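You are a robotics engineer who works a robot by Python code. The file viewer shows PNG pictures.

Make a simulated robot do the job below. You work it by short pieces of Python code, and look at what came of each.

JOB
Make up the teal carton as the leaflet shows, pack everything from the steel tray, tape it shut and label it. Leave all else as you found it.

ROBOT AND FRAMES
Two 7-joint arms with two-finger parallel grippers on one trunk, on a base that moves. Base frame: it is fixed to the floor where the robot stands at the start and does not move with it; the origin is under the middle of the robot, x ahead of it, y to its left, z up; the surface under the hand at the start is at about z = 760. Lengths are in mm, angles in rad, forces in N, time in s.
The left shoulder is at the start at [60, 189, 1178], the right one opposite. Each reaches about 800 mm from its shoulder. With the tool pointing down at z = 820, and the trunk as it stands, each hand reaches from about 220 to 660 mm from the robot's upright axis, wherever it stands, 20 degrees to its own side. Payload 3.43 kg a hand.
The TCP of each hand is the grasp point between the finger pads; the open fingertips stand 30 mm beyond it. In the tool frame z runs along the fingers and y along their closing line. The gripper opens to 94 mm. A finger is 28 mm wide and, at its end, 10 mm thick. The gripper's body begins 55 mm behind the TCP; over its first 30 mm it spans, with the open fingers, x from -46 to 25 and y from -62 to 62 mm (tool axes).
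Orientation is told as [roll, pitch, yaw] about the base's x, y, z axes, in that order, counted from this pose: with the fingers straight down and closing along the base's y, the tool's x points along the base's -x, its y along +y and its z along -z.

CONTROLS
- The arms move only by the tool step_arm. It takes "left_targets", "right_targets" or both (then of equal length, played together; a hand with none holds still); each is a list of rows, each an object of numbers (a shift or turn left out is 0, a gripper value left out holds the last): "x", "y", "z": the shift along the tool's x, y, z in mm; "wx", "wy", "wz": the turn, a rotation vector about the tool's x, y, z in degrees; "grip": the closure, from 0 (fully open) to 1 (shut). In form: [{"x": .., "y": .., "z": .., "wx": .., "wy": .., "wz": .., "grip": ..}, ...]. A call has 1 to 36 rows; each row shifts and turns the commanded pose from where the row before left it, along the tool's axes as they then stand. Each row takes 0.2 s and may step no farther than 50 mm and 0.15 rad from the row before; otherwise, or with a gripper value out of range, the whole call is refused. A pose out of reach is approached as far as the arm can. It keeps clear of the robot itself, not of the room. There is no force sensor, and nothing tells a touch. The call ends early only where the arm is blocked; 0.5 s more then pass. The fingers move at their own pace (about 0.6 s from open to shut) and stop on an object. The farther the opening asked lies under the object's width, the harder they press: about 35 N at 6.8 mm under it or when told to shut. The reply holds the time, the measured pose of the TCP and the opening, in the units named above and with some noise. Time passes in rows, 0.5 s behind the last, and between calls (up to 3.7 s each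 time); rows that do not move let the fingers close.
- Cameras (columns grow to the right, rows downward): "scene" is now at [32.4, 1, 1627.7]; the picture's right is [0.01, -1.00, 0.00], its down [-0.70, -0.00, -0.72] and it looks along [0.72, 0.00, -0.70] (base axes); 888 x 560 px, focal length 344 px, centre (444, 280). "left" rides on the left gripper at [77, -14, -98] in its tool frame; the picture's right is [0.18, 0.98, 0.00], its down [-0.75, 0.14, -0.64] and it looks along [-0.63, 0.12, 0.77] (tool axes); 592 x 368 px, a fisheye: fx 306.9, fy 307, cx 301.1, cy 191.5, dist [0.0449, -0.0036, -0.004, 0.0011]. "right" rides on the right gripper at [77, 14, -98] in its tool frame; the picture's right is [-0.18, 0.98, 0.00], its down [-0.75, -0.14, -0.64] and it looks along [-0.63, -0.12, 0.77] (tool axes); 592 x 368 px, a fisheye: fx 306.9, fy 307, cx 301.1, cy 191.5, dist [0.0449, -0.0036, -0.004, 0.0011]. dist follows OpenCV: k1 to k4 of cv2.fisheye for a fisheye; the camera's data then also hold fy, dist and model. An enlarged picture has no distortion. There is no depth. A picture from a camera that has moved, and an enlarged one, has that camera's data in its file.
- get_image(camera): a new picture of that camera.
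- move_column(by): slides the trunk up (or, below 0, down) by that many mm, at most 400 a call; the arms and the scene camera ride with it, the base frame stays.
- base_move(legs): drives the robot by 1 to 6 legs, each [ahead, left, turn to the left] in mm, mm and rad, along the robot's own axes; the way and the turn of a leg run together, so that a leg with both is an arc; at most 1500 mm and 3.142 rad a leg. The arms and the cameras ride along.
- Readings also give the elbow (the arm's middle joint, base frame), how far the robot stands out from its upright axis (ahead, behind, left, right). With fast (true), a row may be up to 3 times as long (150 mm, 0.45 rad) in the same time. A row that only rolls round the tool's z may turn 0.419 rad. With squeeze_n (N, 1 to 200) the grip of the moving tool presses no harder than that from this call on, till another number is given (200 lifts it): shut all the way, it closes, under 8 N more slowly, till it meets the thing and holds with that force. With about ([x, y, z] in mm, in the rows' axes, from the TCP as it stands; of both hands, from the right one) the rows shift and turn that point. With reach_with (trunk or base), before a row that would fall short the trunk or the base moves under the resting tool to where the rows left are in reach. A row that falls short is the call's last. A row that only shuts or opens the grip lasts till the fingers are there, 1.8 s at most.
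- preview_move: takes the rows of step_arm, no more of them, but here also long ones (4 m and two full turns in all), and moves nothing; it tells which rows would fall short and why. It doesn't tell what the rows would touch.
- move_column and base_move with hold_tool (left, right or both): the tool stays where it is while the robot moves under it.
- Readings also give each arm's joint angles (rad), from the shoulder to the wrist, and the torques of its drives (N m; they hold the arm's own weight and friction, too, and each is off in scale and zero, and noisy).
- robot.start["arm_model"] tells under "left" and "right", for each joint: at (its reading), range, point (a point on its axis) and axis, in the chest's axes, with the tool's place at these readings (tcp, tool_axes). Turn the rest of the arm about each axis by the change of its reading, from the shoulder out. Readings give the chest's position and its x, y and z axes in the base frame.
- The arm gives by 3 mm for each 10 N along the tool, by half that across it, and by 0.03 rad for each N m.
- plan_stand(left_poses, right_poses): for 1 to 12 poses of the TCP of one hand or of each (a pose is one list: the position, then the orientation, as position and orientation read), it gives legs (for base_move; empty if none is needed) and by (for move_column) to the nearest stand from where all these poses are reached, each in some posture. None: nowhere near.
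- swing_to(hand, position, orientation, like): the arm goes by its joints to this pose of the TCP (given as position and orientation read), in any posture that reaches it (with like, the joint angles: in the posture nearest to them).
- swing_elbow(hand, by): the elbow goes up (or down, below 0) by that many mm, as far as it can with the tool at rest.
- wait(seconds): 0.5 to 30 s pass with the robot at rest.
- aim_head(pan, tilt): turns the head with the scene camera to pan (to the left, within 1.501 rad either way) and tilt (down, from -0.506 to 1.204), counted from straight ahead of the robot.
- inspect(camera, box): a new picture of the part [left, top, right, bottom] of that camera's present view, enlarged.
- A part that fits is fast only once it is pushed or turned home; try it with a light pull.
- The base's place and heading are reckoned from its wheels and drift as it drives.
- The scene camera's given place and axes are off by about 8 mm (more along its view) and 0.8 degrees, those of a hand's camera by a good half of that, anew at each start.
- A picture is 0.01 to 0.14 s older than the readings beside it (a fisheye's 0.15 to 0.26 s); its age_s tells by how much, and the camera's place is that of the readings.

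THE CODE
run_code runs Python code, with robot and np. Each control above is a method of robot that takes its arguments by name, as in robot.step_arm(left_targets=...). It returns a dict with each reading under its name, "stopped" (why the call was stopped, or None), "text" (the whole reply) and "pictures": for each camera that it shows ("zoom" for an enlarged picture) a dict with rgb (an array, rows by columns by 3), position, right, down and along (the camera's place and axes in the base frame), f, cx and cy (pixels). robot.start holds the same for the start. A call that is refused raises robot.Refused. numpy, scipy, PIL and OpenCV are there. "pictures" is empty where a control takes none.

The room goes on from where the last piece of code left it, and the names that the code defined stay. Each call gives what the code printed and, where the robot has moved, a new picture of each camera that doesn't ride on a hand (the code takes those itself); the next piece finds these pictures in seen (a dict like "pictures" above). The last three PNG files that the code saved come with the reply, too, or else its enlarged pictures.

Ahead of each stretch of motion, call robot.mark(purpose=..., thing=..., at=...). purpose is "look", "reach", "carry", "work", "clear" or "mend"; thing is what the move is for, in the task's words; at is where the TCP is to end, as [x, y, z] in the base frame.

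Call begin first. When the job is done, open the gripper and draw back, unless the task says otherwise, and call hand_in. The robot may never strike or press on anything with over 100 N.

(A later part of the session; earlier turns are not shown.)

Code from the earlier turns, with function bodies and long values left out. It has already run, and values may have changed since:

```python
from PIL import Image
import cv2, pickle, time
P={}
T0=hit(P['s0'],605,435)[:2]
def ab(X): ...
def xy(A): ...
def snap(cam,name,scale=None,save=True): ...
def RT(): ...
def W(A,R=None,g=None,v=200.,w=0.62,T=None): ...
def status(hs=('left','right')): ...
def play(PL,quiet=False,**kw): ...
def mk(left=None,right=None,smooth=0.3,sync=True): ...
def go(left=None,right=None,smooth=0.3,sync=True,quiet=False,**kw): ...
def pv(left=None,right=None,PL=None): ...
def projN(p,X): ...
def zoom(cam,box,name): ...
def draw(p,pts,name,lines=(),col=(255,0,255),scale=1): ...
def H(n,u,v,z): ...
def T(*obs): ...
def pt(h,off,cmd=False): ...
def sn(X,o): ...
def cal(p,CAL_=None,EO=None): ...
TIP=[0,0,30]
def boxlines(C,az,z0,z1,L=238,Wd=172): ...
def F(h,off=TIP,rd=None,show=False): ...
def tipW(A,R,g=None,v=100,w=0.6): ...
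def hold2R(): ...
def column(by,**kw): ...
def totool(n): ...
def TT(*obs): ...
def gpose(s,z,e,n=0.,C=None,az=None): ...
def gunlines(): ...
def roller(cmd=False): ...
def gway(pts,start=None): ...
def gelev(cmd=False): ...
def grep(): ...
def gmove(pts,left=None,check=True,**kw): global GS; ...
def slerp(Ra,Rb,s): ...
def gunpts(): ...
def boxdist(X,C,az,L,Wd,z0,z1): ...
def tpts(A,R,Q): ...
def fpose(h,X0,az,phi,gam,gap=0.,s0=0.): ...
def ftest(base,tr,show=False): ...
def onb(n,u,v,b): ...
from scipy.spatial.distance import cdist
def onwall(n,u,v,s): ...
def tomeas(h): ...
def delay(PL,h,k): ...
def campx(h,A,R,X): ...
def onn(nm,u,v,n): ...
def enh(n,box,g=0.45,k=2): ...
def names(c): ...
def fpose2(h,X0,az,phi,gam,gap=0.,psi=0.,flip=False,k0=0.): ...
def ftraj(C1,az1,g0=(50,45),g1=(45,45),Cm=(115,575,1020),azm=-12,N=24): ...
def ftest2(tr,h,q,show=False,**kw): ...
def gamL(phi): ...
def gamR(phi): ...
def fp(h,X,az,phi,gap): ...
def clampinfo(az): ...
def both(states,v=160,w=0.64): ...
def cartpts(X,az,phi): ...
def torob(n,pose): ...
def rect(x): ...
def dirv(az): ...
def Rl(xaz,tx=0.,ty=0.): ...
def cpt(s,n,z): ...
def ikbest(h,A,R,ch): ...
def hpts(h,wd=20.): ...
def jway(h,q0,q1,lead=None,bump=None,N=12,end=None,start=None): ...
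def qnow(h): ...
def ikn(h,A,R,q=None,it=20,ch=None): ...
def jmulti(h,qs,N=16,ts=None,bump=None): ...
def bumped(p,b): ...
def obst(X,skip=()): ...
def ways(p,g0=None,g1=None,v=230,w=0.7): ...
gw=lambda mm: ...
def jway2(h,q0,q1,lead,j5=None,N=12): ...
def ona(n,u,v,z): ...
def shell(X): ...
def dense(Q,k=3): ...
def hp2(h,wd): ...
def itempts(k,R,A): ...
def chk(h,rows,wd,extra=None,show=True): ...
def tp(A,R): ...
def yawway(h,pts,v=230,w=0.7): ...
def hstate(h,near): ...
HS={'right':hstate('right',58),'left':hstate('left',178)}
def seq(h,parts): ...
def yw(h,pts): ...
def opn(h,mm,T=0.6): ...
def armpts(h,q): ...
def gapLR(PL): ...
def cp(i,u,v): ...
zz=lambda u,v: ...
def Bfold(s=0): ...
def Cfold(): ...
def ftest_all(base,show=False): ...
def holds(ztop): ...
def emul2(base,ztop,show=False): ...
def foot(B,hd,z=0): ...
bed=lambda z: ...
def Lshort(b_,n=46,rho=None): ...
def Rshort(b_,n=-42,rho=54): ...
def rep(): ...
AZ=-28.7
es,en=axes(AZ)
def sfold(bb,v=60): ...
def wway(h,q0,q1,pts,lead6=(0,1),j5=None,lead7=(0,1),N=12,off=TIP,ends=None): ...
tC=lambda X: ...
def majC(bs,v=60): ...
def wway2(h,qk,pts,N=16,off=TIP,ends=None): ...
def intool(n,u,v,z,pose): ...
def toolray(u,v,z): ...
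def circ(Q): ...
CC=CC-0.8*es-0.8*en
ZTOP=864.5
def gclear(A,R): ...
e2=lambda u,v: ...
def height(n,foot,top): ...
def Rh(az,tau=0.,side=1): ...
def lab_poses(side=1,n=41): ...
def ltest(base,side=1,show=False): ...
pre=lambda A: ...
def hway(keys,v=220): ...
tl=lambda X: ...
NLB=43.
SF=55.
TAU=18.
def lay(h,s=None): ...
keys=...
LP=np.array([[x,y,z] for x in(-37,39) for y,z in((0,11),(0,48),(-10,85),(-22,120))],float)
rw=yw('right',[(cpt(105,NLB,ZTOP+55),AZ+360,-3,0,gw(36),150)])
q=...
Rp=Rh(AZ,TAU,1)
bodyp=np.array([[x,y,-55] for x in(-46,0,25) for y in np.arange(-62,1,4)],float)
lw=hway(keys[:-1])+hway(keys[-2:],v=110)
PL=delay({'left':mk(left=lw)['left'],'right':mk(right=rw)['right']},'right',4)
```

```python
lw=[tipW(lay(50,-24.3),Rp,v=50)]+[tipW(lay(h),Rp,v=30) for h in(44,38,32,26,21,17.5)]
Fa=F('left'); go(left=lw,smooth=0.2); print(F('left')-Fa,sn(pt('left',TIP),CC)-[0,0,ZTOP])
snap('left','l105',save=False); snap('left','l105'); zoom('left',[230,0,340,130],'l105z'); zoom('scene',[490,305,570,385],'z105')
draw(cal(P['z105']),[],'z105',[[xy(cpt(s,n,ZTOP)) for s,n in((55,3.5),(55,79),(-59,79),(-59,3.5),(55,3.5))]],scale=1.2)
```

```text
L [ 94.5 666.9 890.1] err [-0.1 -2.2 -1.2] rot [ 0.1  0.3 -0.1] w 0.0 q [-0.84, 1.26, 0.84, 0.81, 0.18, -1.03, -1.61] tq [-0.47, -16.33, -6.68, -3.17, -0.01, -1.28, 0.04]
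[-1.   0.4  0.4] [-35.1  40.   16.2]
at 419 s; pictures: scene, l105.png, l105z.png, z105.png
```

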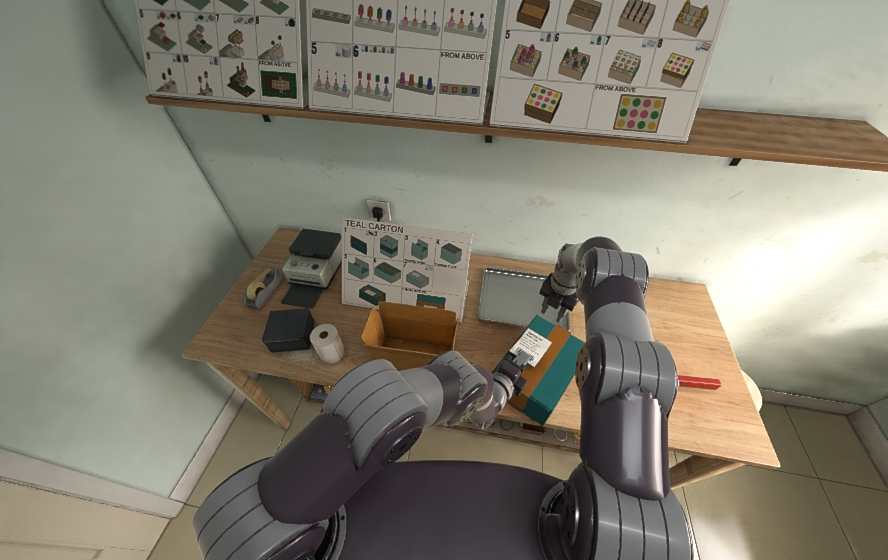

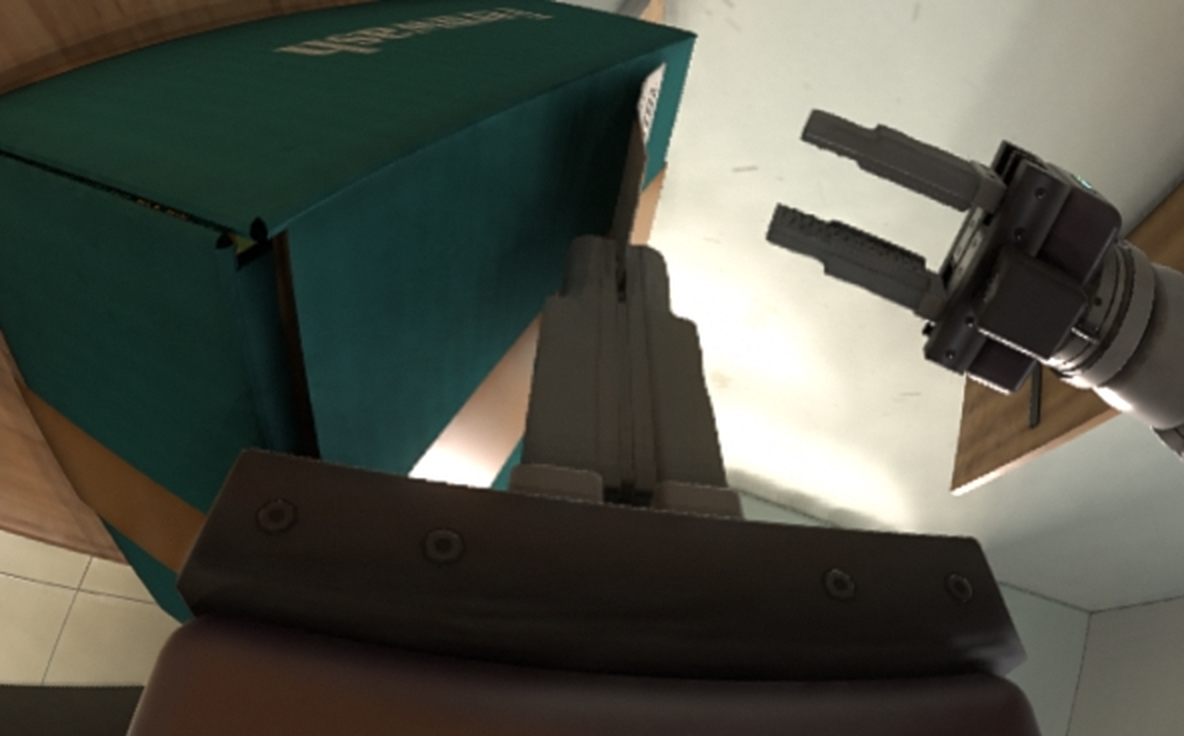

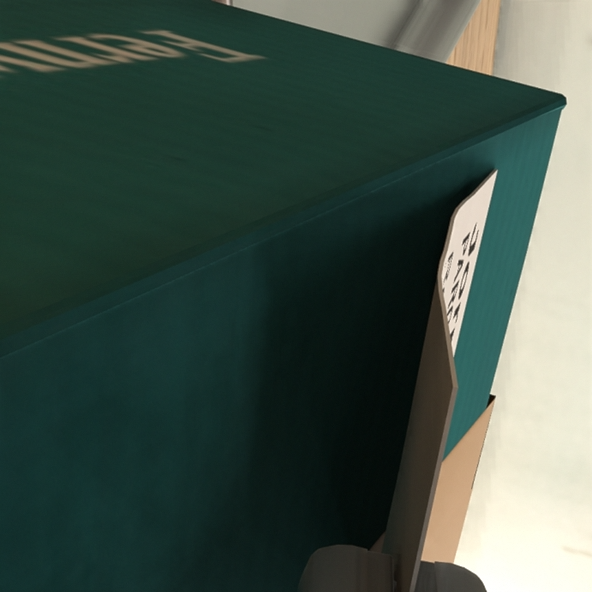

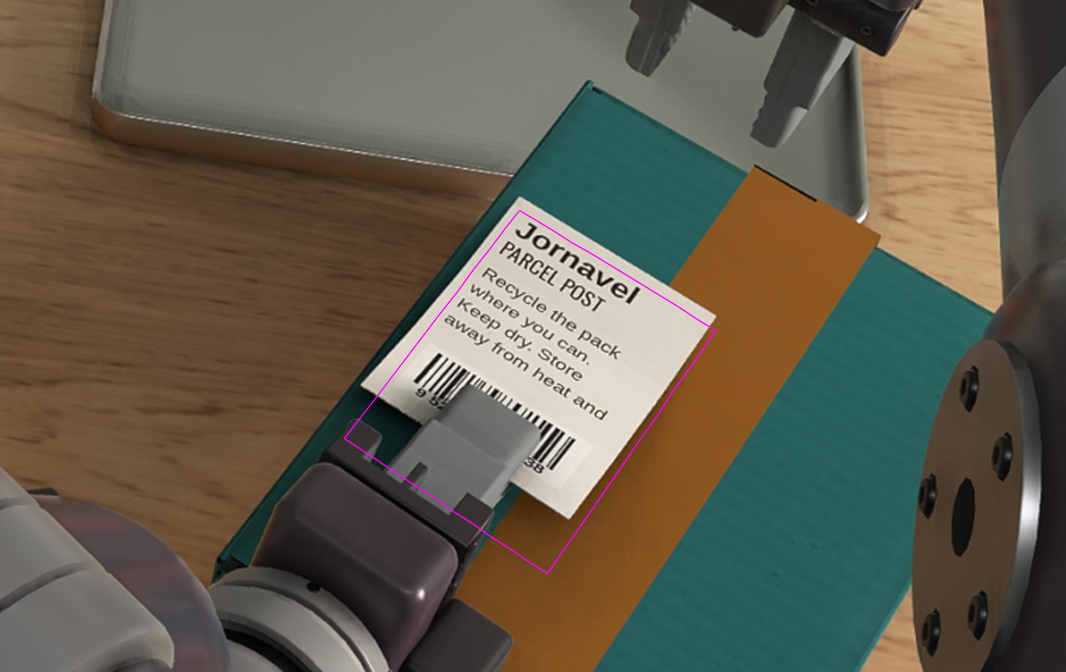

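```python
YR=AZ+360; NP=41.; g36=gw(36)
Fa=F('right')
robot.mark(purpose='work',thing='press the label down',at=[float(v) for v in xy(tp(cpt(42,NP,ZTOP-3),Rl(YR)))])
rw=yw('right',[(cpt(50,NP,ZTOP+30),YR,0,0,g36,120),(cpt(42,NP,ZTOP+10),YR,0,0,g36,70),(cpt(42,NP,ZTOP-4.5),YR,0,0,g36,25)])
go(right=rw,smooth=0.2); print(F('right')-Fa,sn(pt('right',TIP),CC)-[0,0,ZTOP])
snap('left','l106',save=False); zoom('left',[230,0,370,140],'l106z'); zoom('scene',[490,305,570,385],'z106'); snap('right','r106')
```

```text
R [187.7 618.5 893.9] err [0.2 1.5 3.9] rot [ 0.3 -0.1  0.1] w 36.0 q [0.17, 1.22, 0.24, 1.11, 0.01, 0.56, -2.64] tq [-0.96, -9.53, -6.3, -2.57, 0.04, -1.13, 0.07]
[-4.8 -0.3 13.6] [41.5 42.6 -0.6]
at 421 s; pictures: scene, l106z.png, z106.png, r106.png
```

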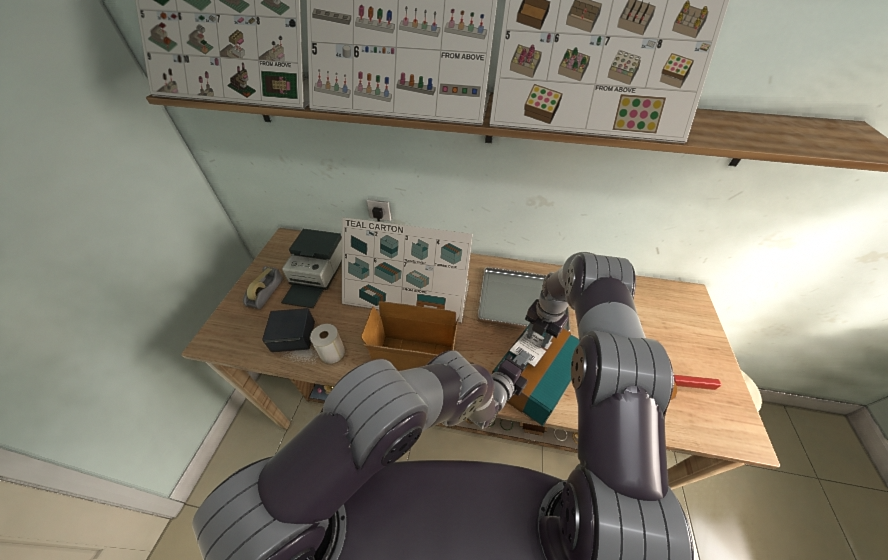

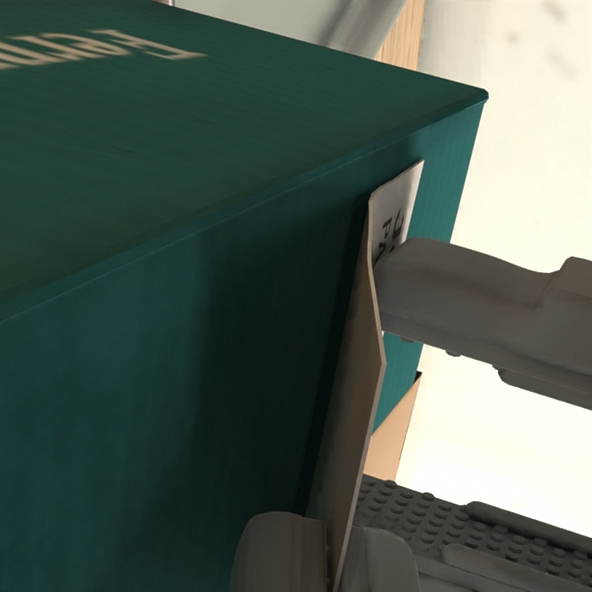

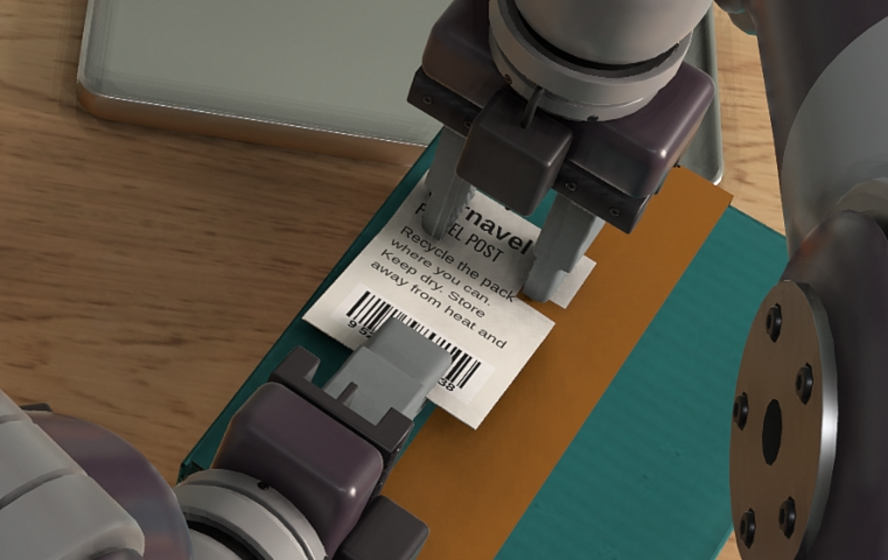

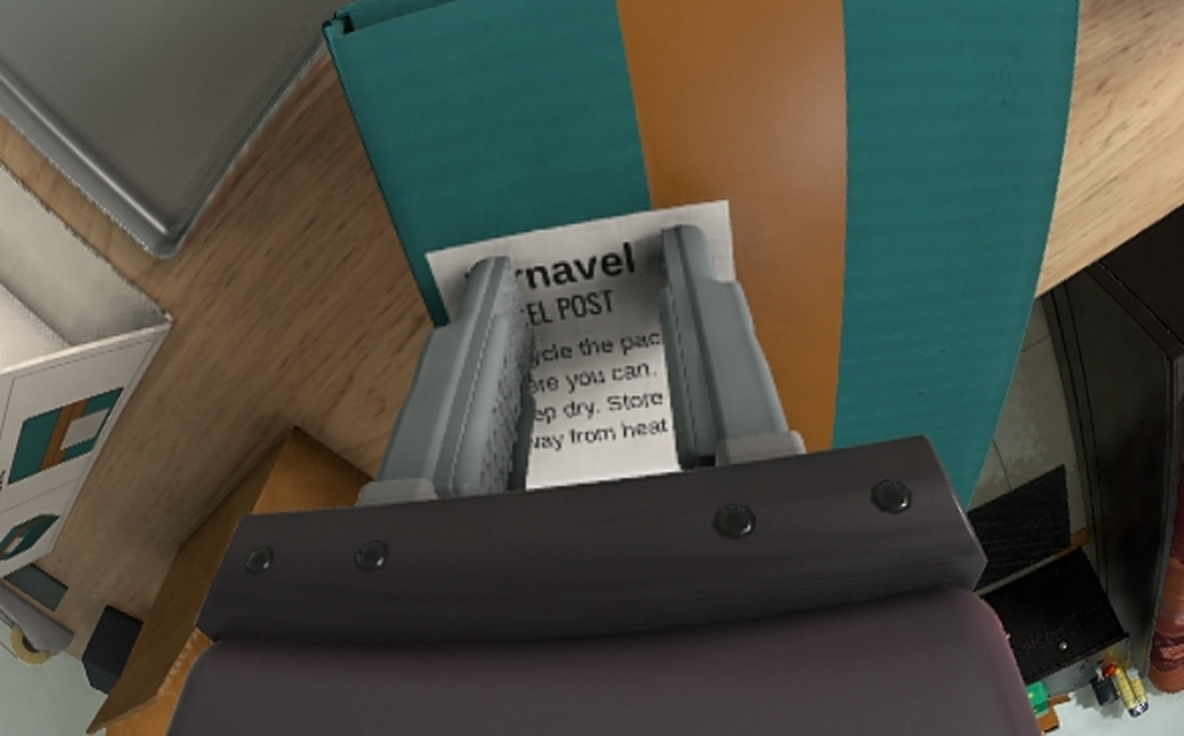

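```python
t0=pt('left',TIP,True); zt=(RT().T@Rp)[:,2]
robot.mark(purpose='clear',thing='label',at=[float(v) for v in xy(tp(t0-60*zt,Rp))])
ll=seq('left',[([tipW(t0+[0,0,1],Rp,g=gw(7),v=5),W(None,None,T=0.4)],0.0),([tipW(t0+[0,0,1]-24*es+[0,0,2],Rp,v=35),tipW(t0-70*zt,Rp,g=gw(14),v=80)],0.2)])
play({'left':ll})
snap('left','l107',save=False); zoom('left',[200,0,370,170],'l107z'); zoom('scene',[490,305,570,385],'z107')
```

```text
L [ 37.6 699.5 912.1] err [ 1.4 -1.5 -0.8] rot [ 0.3  0.3 -0.2] w 13.8 q [-0.88, 1.04, 1.04, 1.03, 0.2, -1.22, -1.58] tq [-0.62, -14.32, -5.95, -2.2, 0.04, -1.3, 0.01]
at 424 s; pictures: scene, l107z.png, z107.png
```

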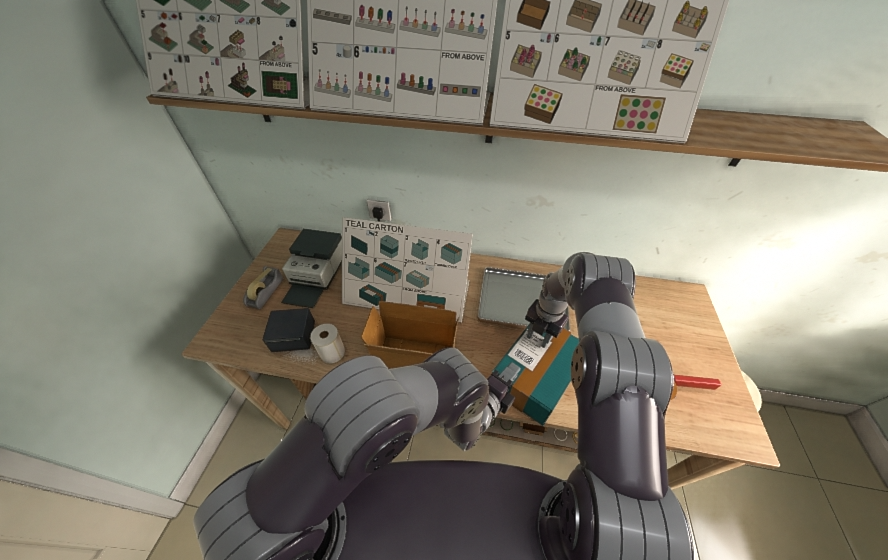

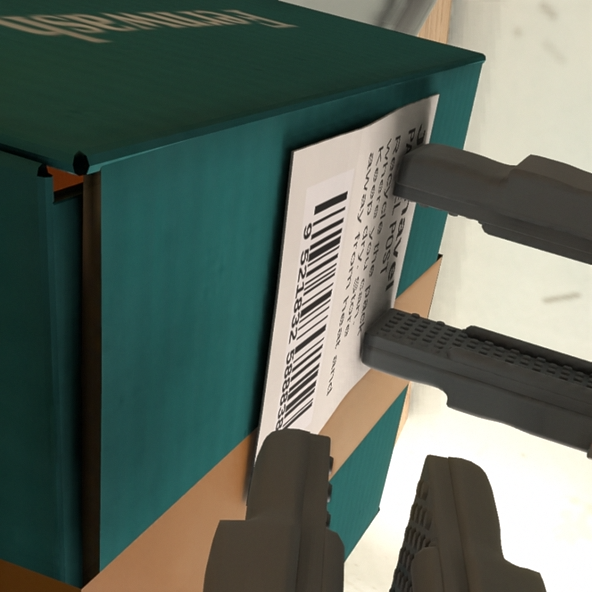

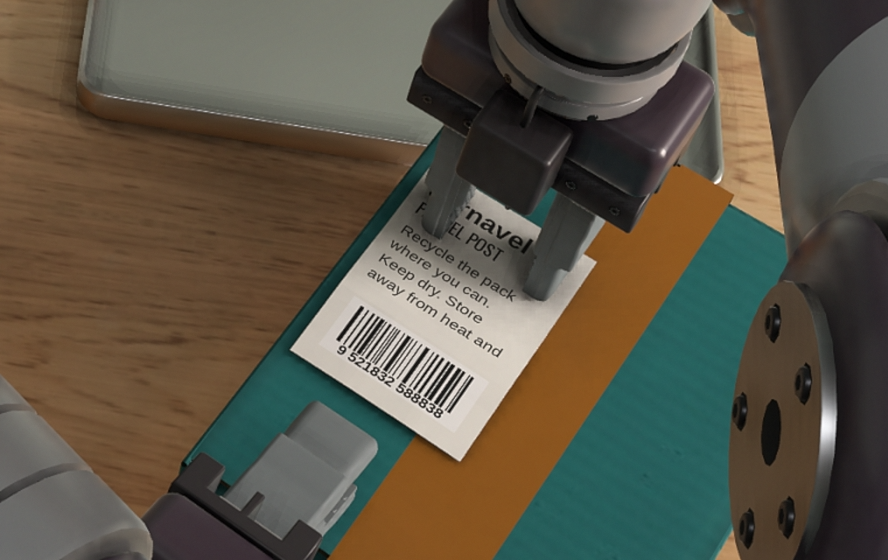

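```python
def dab(s0,s1): return [(yw('right',[(cpt(s0,NP,ZTOP+11),YR,0,0,g36,45),(cpt(s1,NP,ZTOP+12),YR,0,0,g36,90),(cpt(s1,NP,ZTOP+6),YR,0,0,g36,45),(cpt(s1,NP,ZTOP-4.5),YR,0,0,g36,28)]),0.15),([W(None,None,T=0.4)],0.0)]
XL=tpts(*tomeas('left'),hp2('left',14)); print(cdist(XL,tpts(tp(cpt(-35,NP,ZTOP),Rl(YR)),Rl(YR),hp2('right',36))).min())
robot.mark(purpose='work',thing='press the label down',at=[float(v) for v in xy(tp(cpt(-35,NP,ZTOP-3),Rl(YR)))])
play({'right':seq('right',dab(42,3))}); print(F('right')-Fa,sn(pt('right',TIP),CC)-[0,0,ZTOP])
snap('left','l108',save=False); zoom('left',[200,0,370,170],'l108z')
play({'right':seq('right',dab(3,-35))}); print(F('right')-Fa,sn(pt('right',TIP),CC)-[0,0,ZTOP])
snap('left','l109',save=False); zoom('left',[200,0,370,170],'l109z'); snap('right','r109')
```

```text
32.90526353979715
R [151.5 635.1 894.8] err [-1.7 -0.7  4.8] rot [ 0.2 -0.2  0.1] w 36.0 q [0.13, 1.11, 0.33, 1.26, 0.01, 0.44, -2.6] tq [-0.99, -9.95, -6.46, -2.47, 0.12, -1.0, -0.08]
[-4.1 -1.  11.9] [ 1.8 39.7  0.3]
R [120.3 654.2 895.8] err [0.3 0.2 5.8] rot [ 0.2 -0.2  0.1] w 36.0 q [0.09, 1.03, 0.4, 1.38, 0.01, 0.33, -2.56] tq [-1.06, -9.76, -6.35, -2.13, 0.08, -0.57, -0.06]
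[-2.4 -1.1  9.5] [-34.8  41.5   1.3]
at 428 s; pictures: scene, l108z.png, l109z.png, r109.png
```

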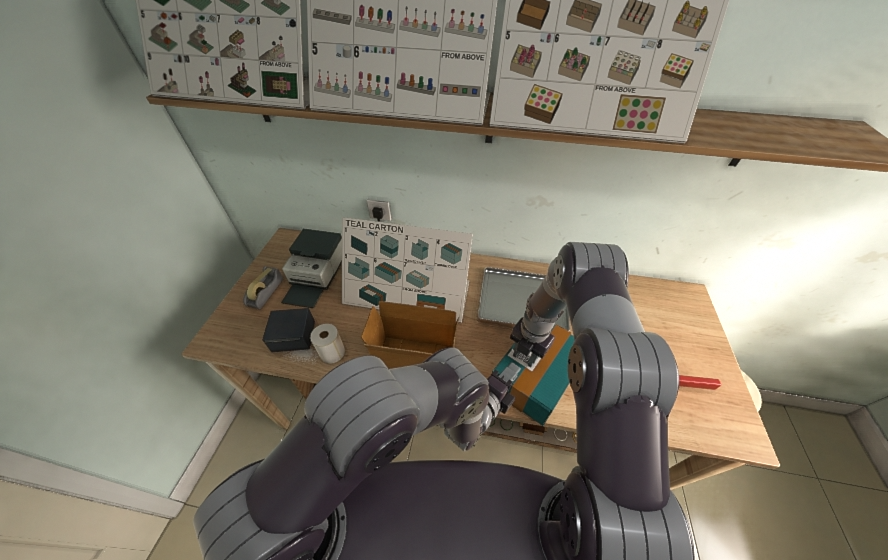

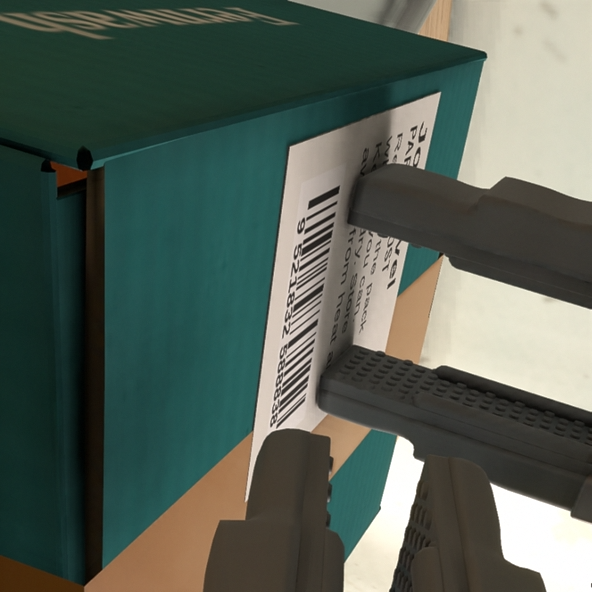

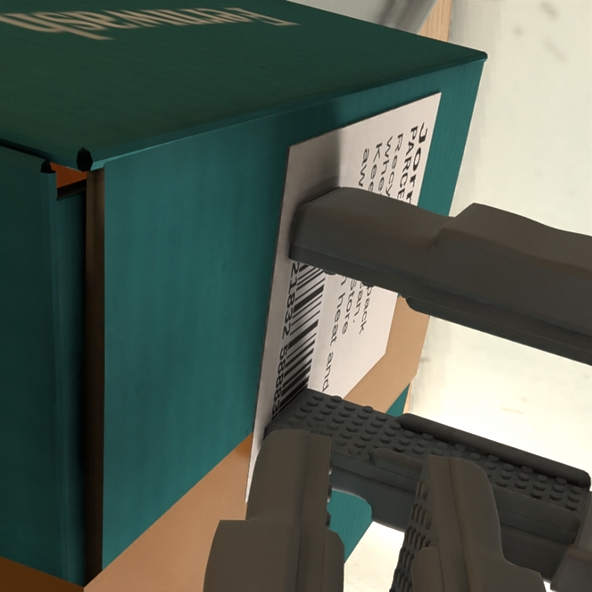

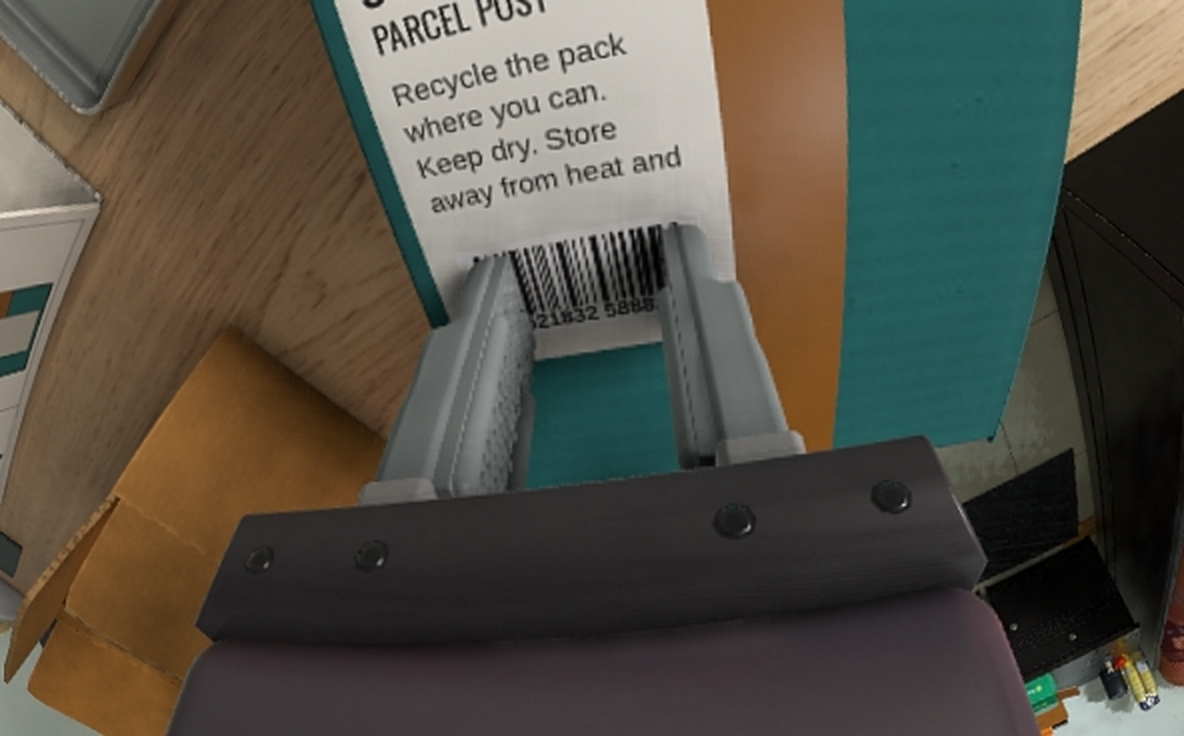

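```python
rw=yw('right',[(cpt(-35,NP,ZTOP+25),YR,0,0,g36,60),(cpt(-15,10,ZTOP+100),YR-3,0,0,0.3,200),([110,430,1010],YR-15,0,0,0,220)])
PL=mk(right=rw); pv(PL=PL)
robot.mark(purpose='clear',thing='labelled teal carton',at=[float(v) for v in rw[-1]['p']])
play(PL)
snap('left','l110',save=False); zoom('left',[230,0,350,140],'l110z'); zoom('scene',[480,305,600,430],'z110'); snap('right','r110')
```

```text
rows 11 every row is in reach
R [ 108.   429.5 1040.9] err [-2.  -0.5  0.9] rot [ 0.2  0.1 -0.1] w 92.0 q [0.6, 0.72, 0.31, 1.49, 0.0, 0.62, -2.81] tq [-0.6, -12.04, -9.32, -3.66, 0.06, 0.12, -0.07]
at 431 s; pictures: scene, l110z.png, z110.png, r110.png
```

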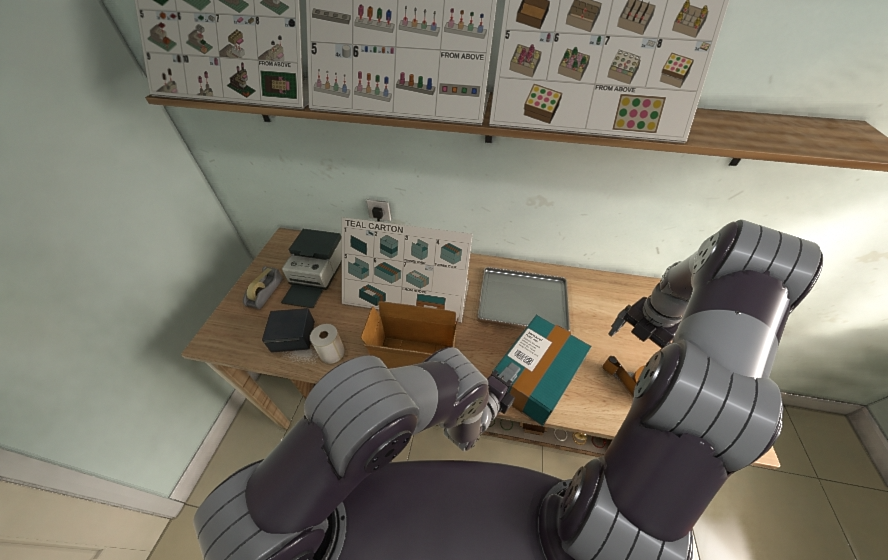

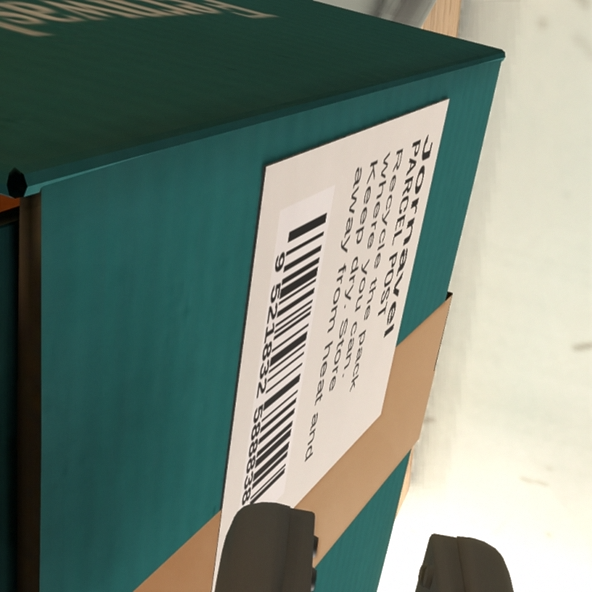

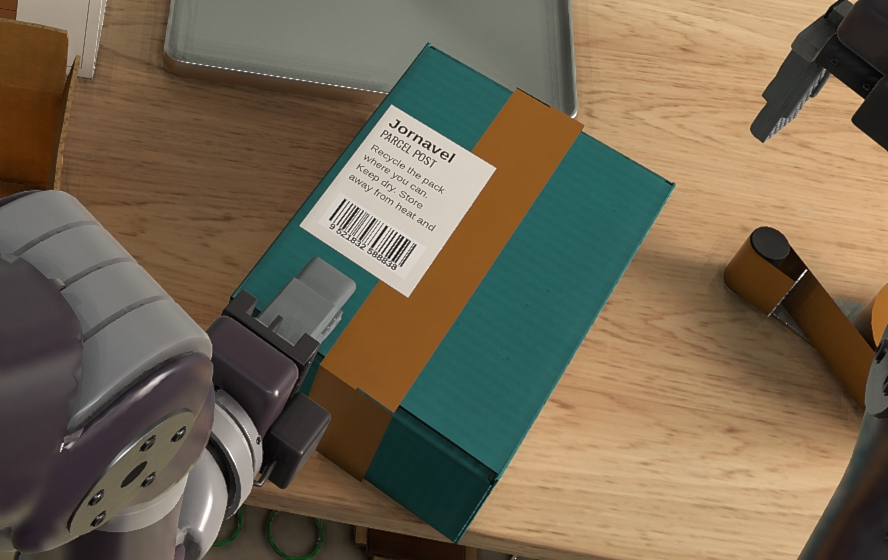

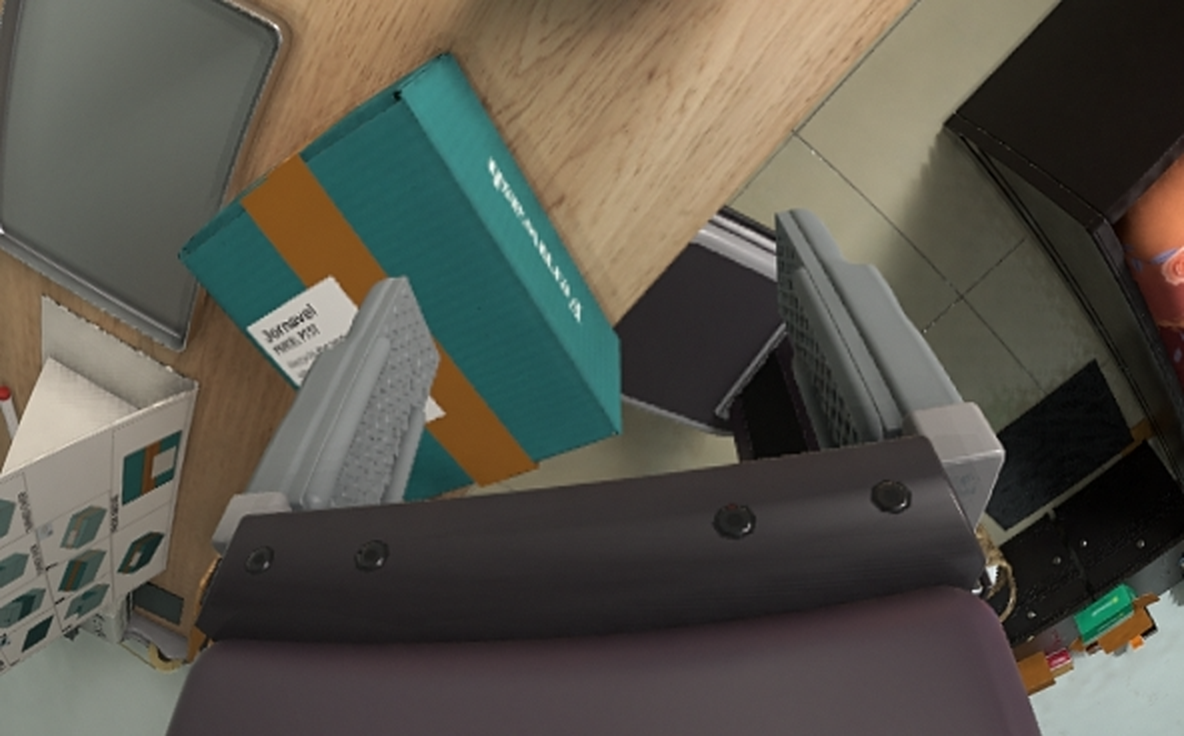

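```python
t0=pt('left',TIP,True); Re_=Rh(-14,20,1)
lw=[tipW(t0+[-8,0,60],Rp,g=0.7,v=150),tipW(np.array([30,730,1025.]),Rh(-22,19,1),g=0.2,v=200),tipW(np.array([15,860,1060.]),Re_,g=0,v=200)]
PL=mk(left=lw); pv(PL=PL)
cl=[(obst(tpts(ab(p),R,hp2('left',94*(1-g))),skip=('teal',))[0],round(boxdist(tpts(ab(p),R,hp2('left',94*(1-g))),CC,AZ,245,175,761,866))) for p,R,g in PL['left']]; print(cl)
if min(min(c) for c in cl)>15:
    robot.mark(purpose='clear',thing='labelled teal carton',at=[float(v) for v in lw[-1]['p']])
    play(PL)
    zoom('scene',[480,305,600,430],'z111'); zoom('scene',[230,200,600,420],'z112')
```

```text
rows 9 every row is in reach
[(24, 31), (31, 53), (54, 77), (82, 100), (94, 122), (74, 140), (64, 161), (69, 185), (72, 195)]
L [ -12.1  864.3 1070.9] err [ 0.2 -2.5  0.6] rot [ 0.1  0.2 -0.2] w 91.7 q [-0.6, 0.19, 1.26, 1.85, 0.17, -1.38, -1.54] tq [-0.9, -9.49, -6.09, -0.72, 0.09, -1.19, 0.05]
at 433 s; pictures: scene, z111.png, z112.png
```

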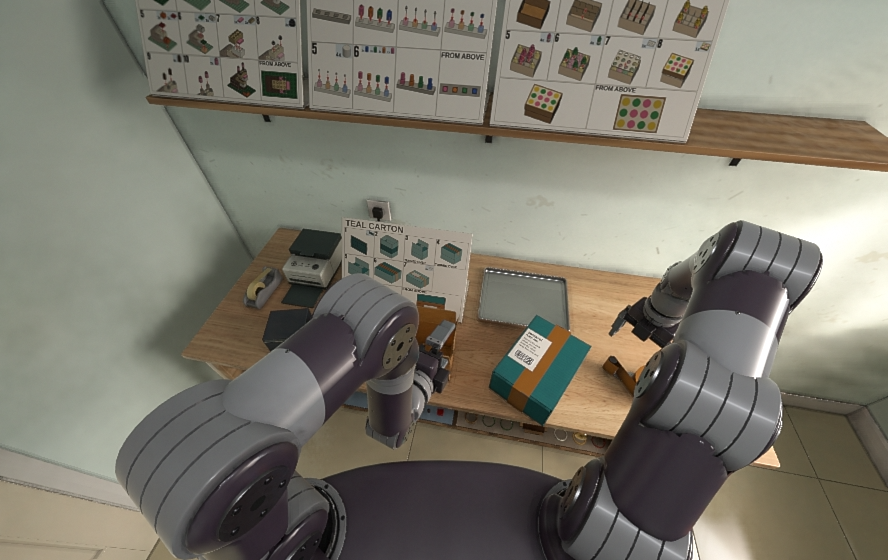

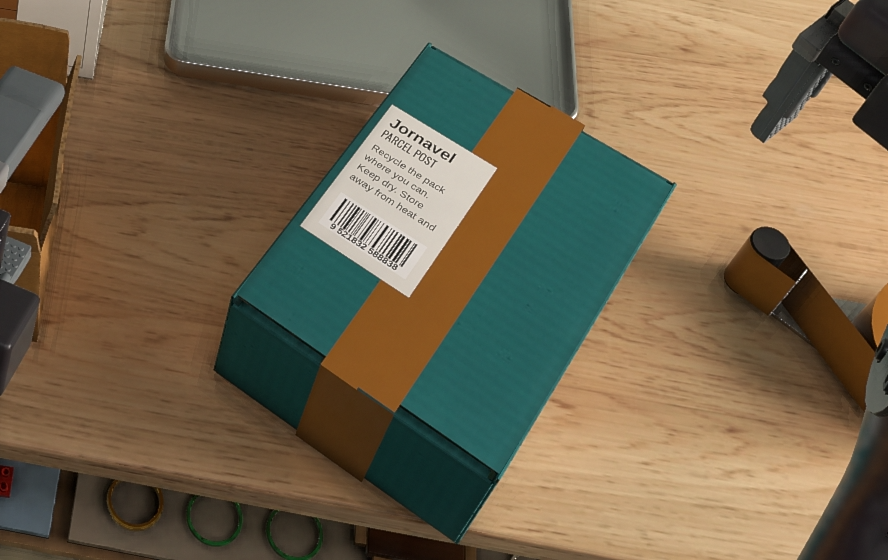

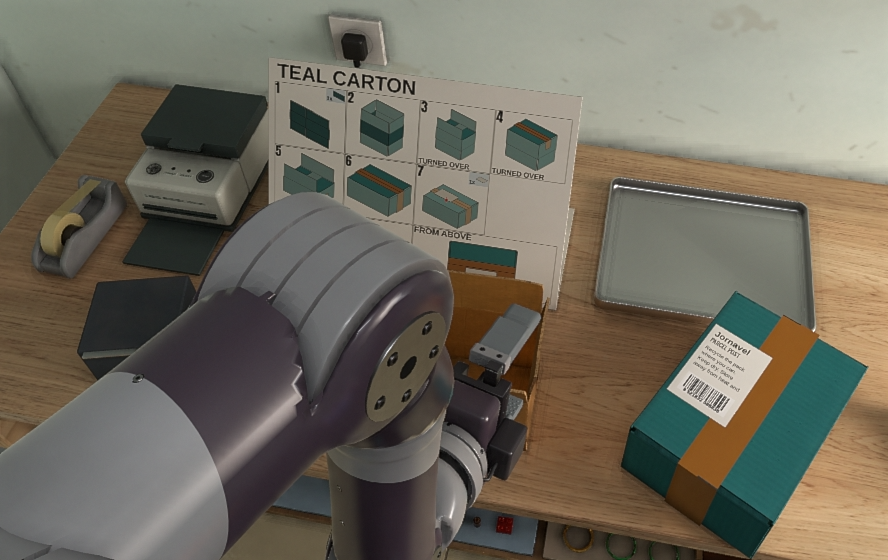

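```python
print('label',[sn(H('z111',*uv,865),CC)[:2].round(0).tolist() for uv in[(393,104),(496,169),(409,297),(301,226)]])
def top(n,z):
    p=cal(P[n]); a,b=np.meshgrid(np.arange(620,-60,-1.5),np.arange(1700,-20,-1.5),indexing='ij'); X=np.stack([a.ravel(),b.ravel(),np.full(a.size,z)],1)
    Xb=np.r_[T0,0]+X@RT().T; u=projN(p,Xb).reshape(a.shape+(2,)).astype(np.float32); return cv2.remap(p['rgb'],u[...,0],u[...,1],cv2.INTER_LINEAR)
snap('scene','s113',save=False)
P['s0'].setdefault('cam','scene'); P['s0'].setdefault('epoch',0)
ims=[top(n,765) for n in('s0','s100','s113')]
for im in ims:
    for x in range(0,im.shape[1],100): im[:,x]=(255,0,255)
Image.fromarray(np.vstack(ims)).save('cmp.png'); status()
```

```text
label [[60.0, 81.0], [59.0, 6.0], [-54.0, 5.0], [-54.0, 81.0]]
L [ -12.1  864.3 1070.9] err [ 0.2 -2.5  0.6] rot [ 0.1  0.2 -0.2] w 91.7 q [-0.6, 0.19, 1.26, 1.85, 0.17, -1.38, -1.54] tq [-0.9, -9.49, -6.09, -0.72, 0.09, -1.19, 0.05]
R [ 110.5  429.1 1039.9] err [ 0.5 -0.9 -0.1] rot [ 0.2  0.  -0. ] w 92.0 q [0.61, 0.73, 0.31, 1.48, 0.0, 0.63, -2.81] tq [-0.53, -12.12, -9.06, -3.56, -0.01, -0.11, 0.01]
at 433 s; pictures: cmp.png
```

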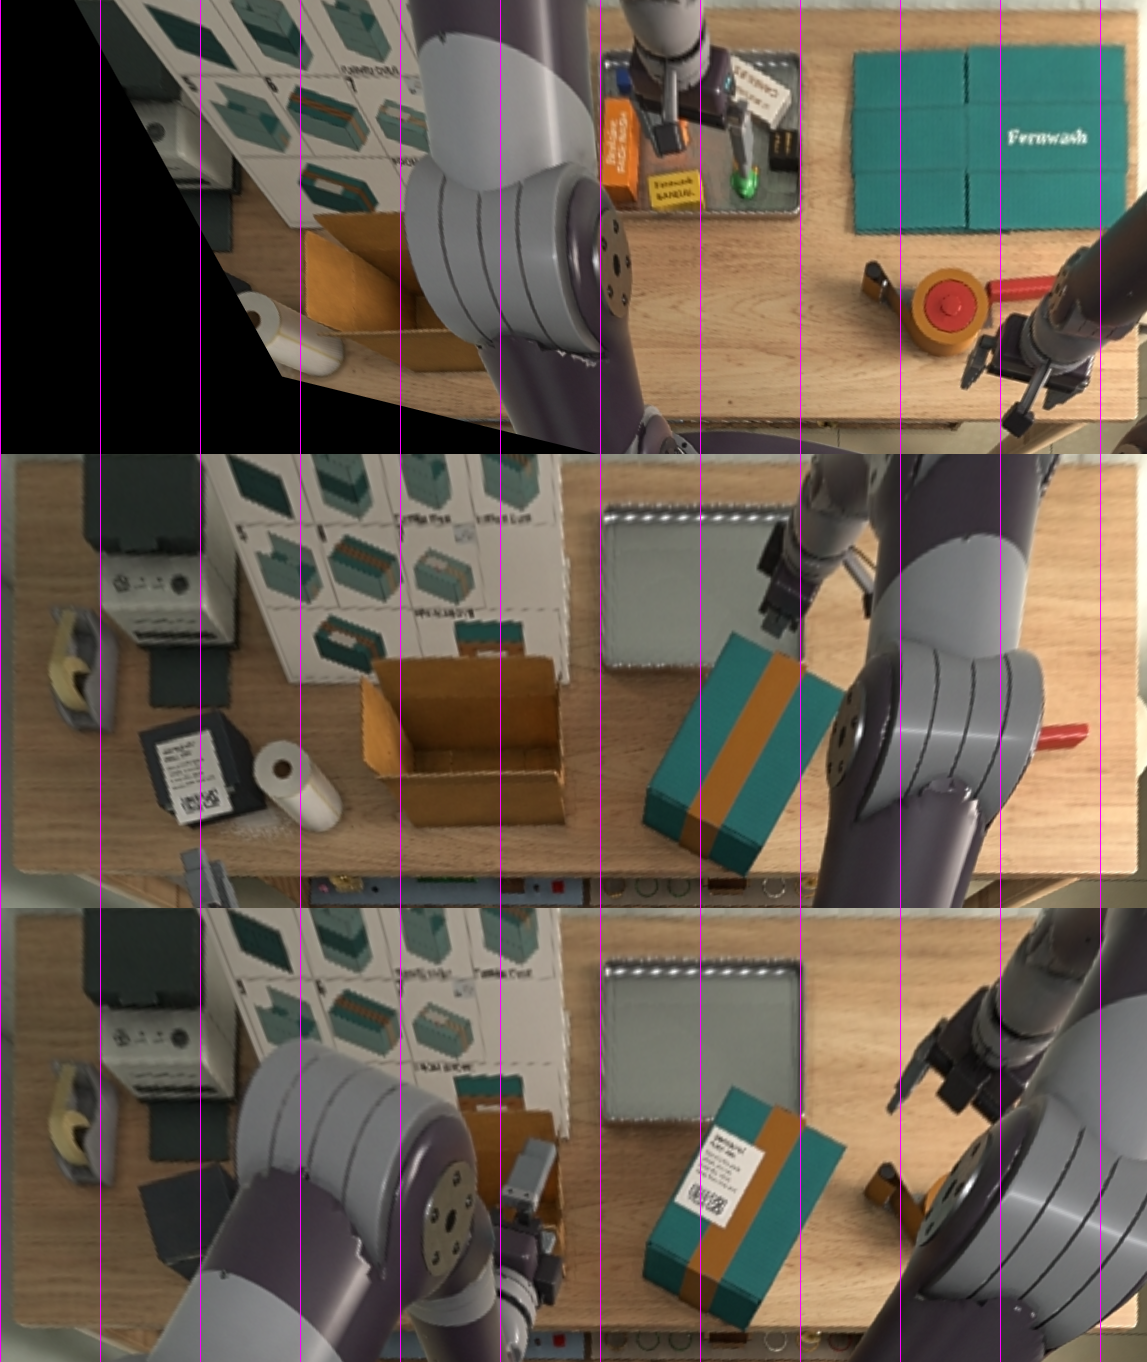

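Request:
hand_in()

```text
Handed in.
```

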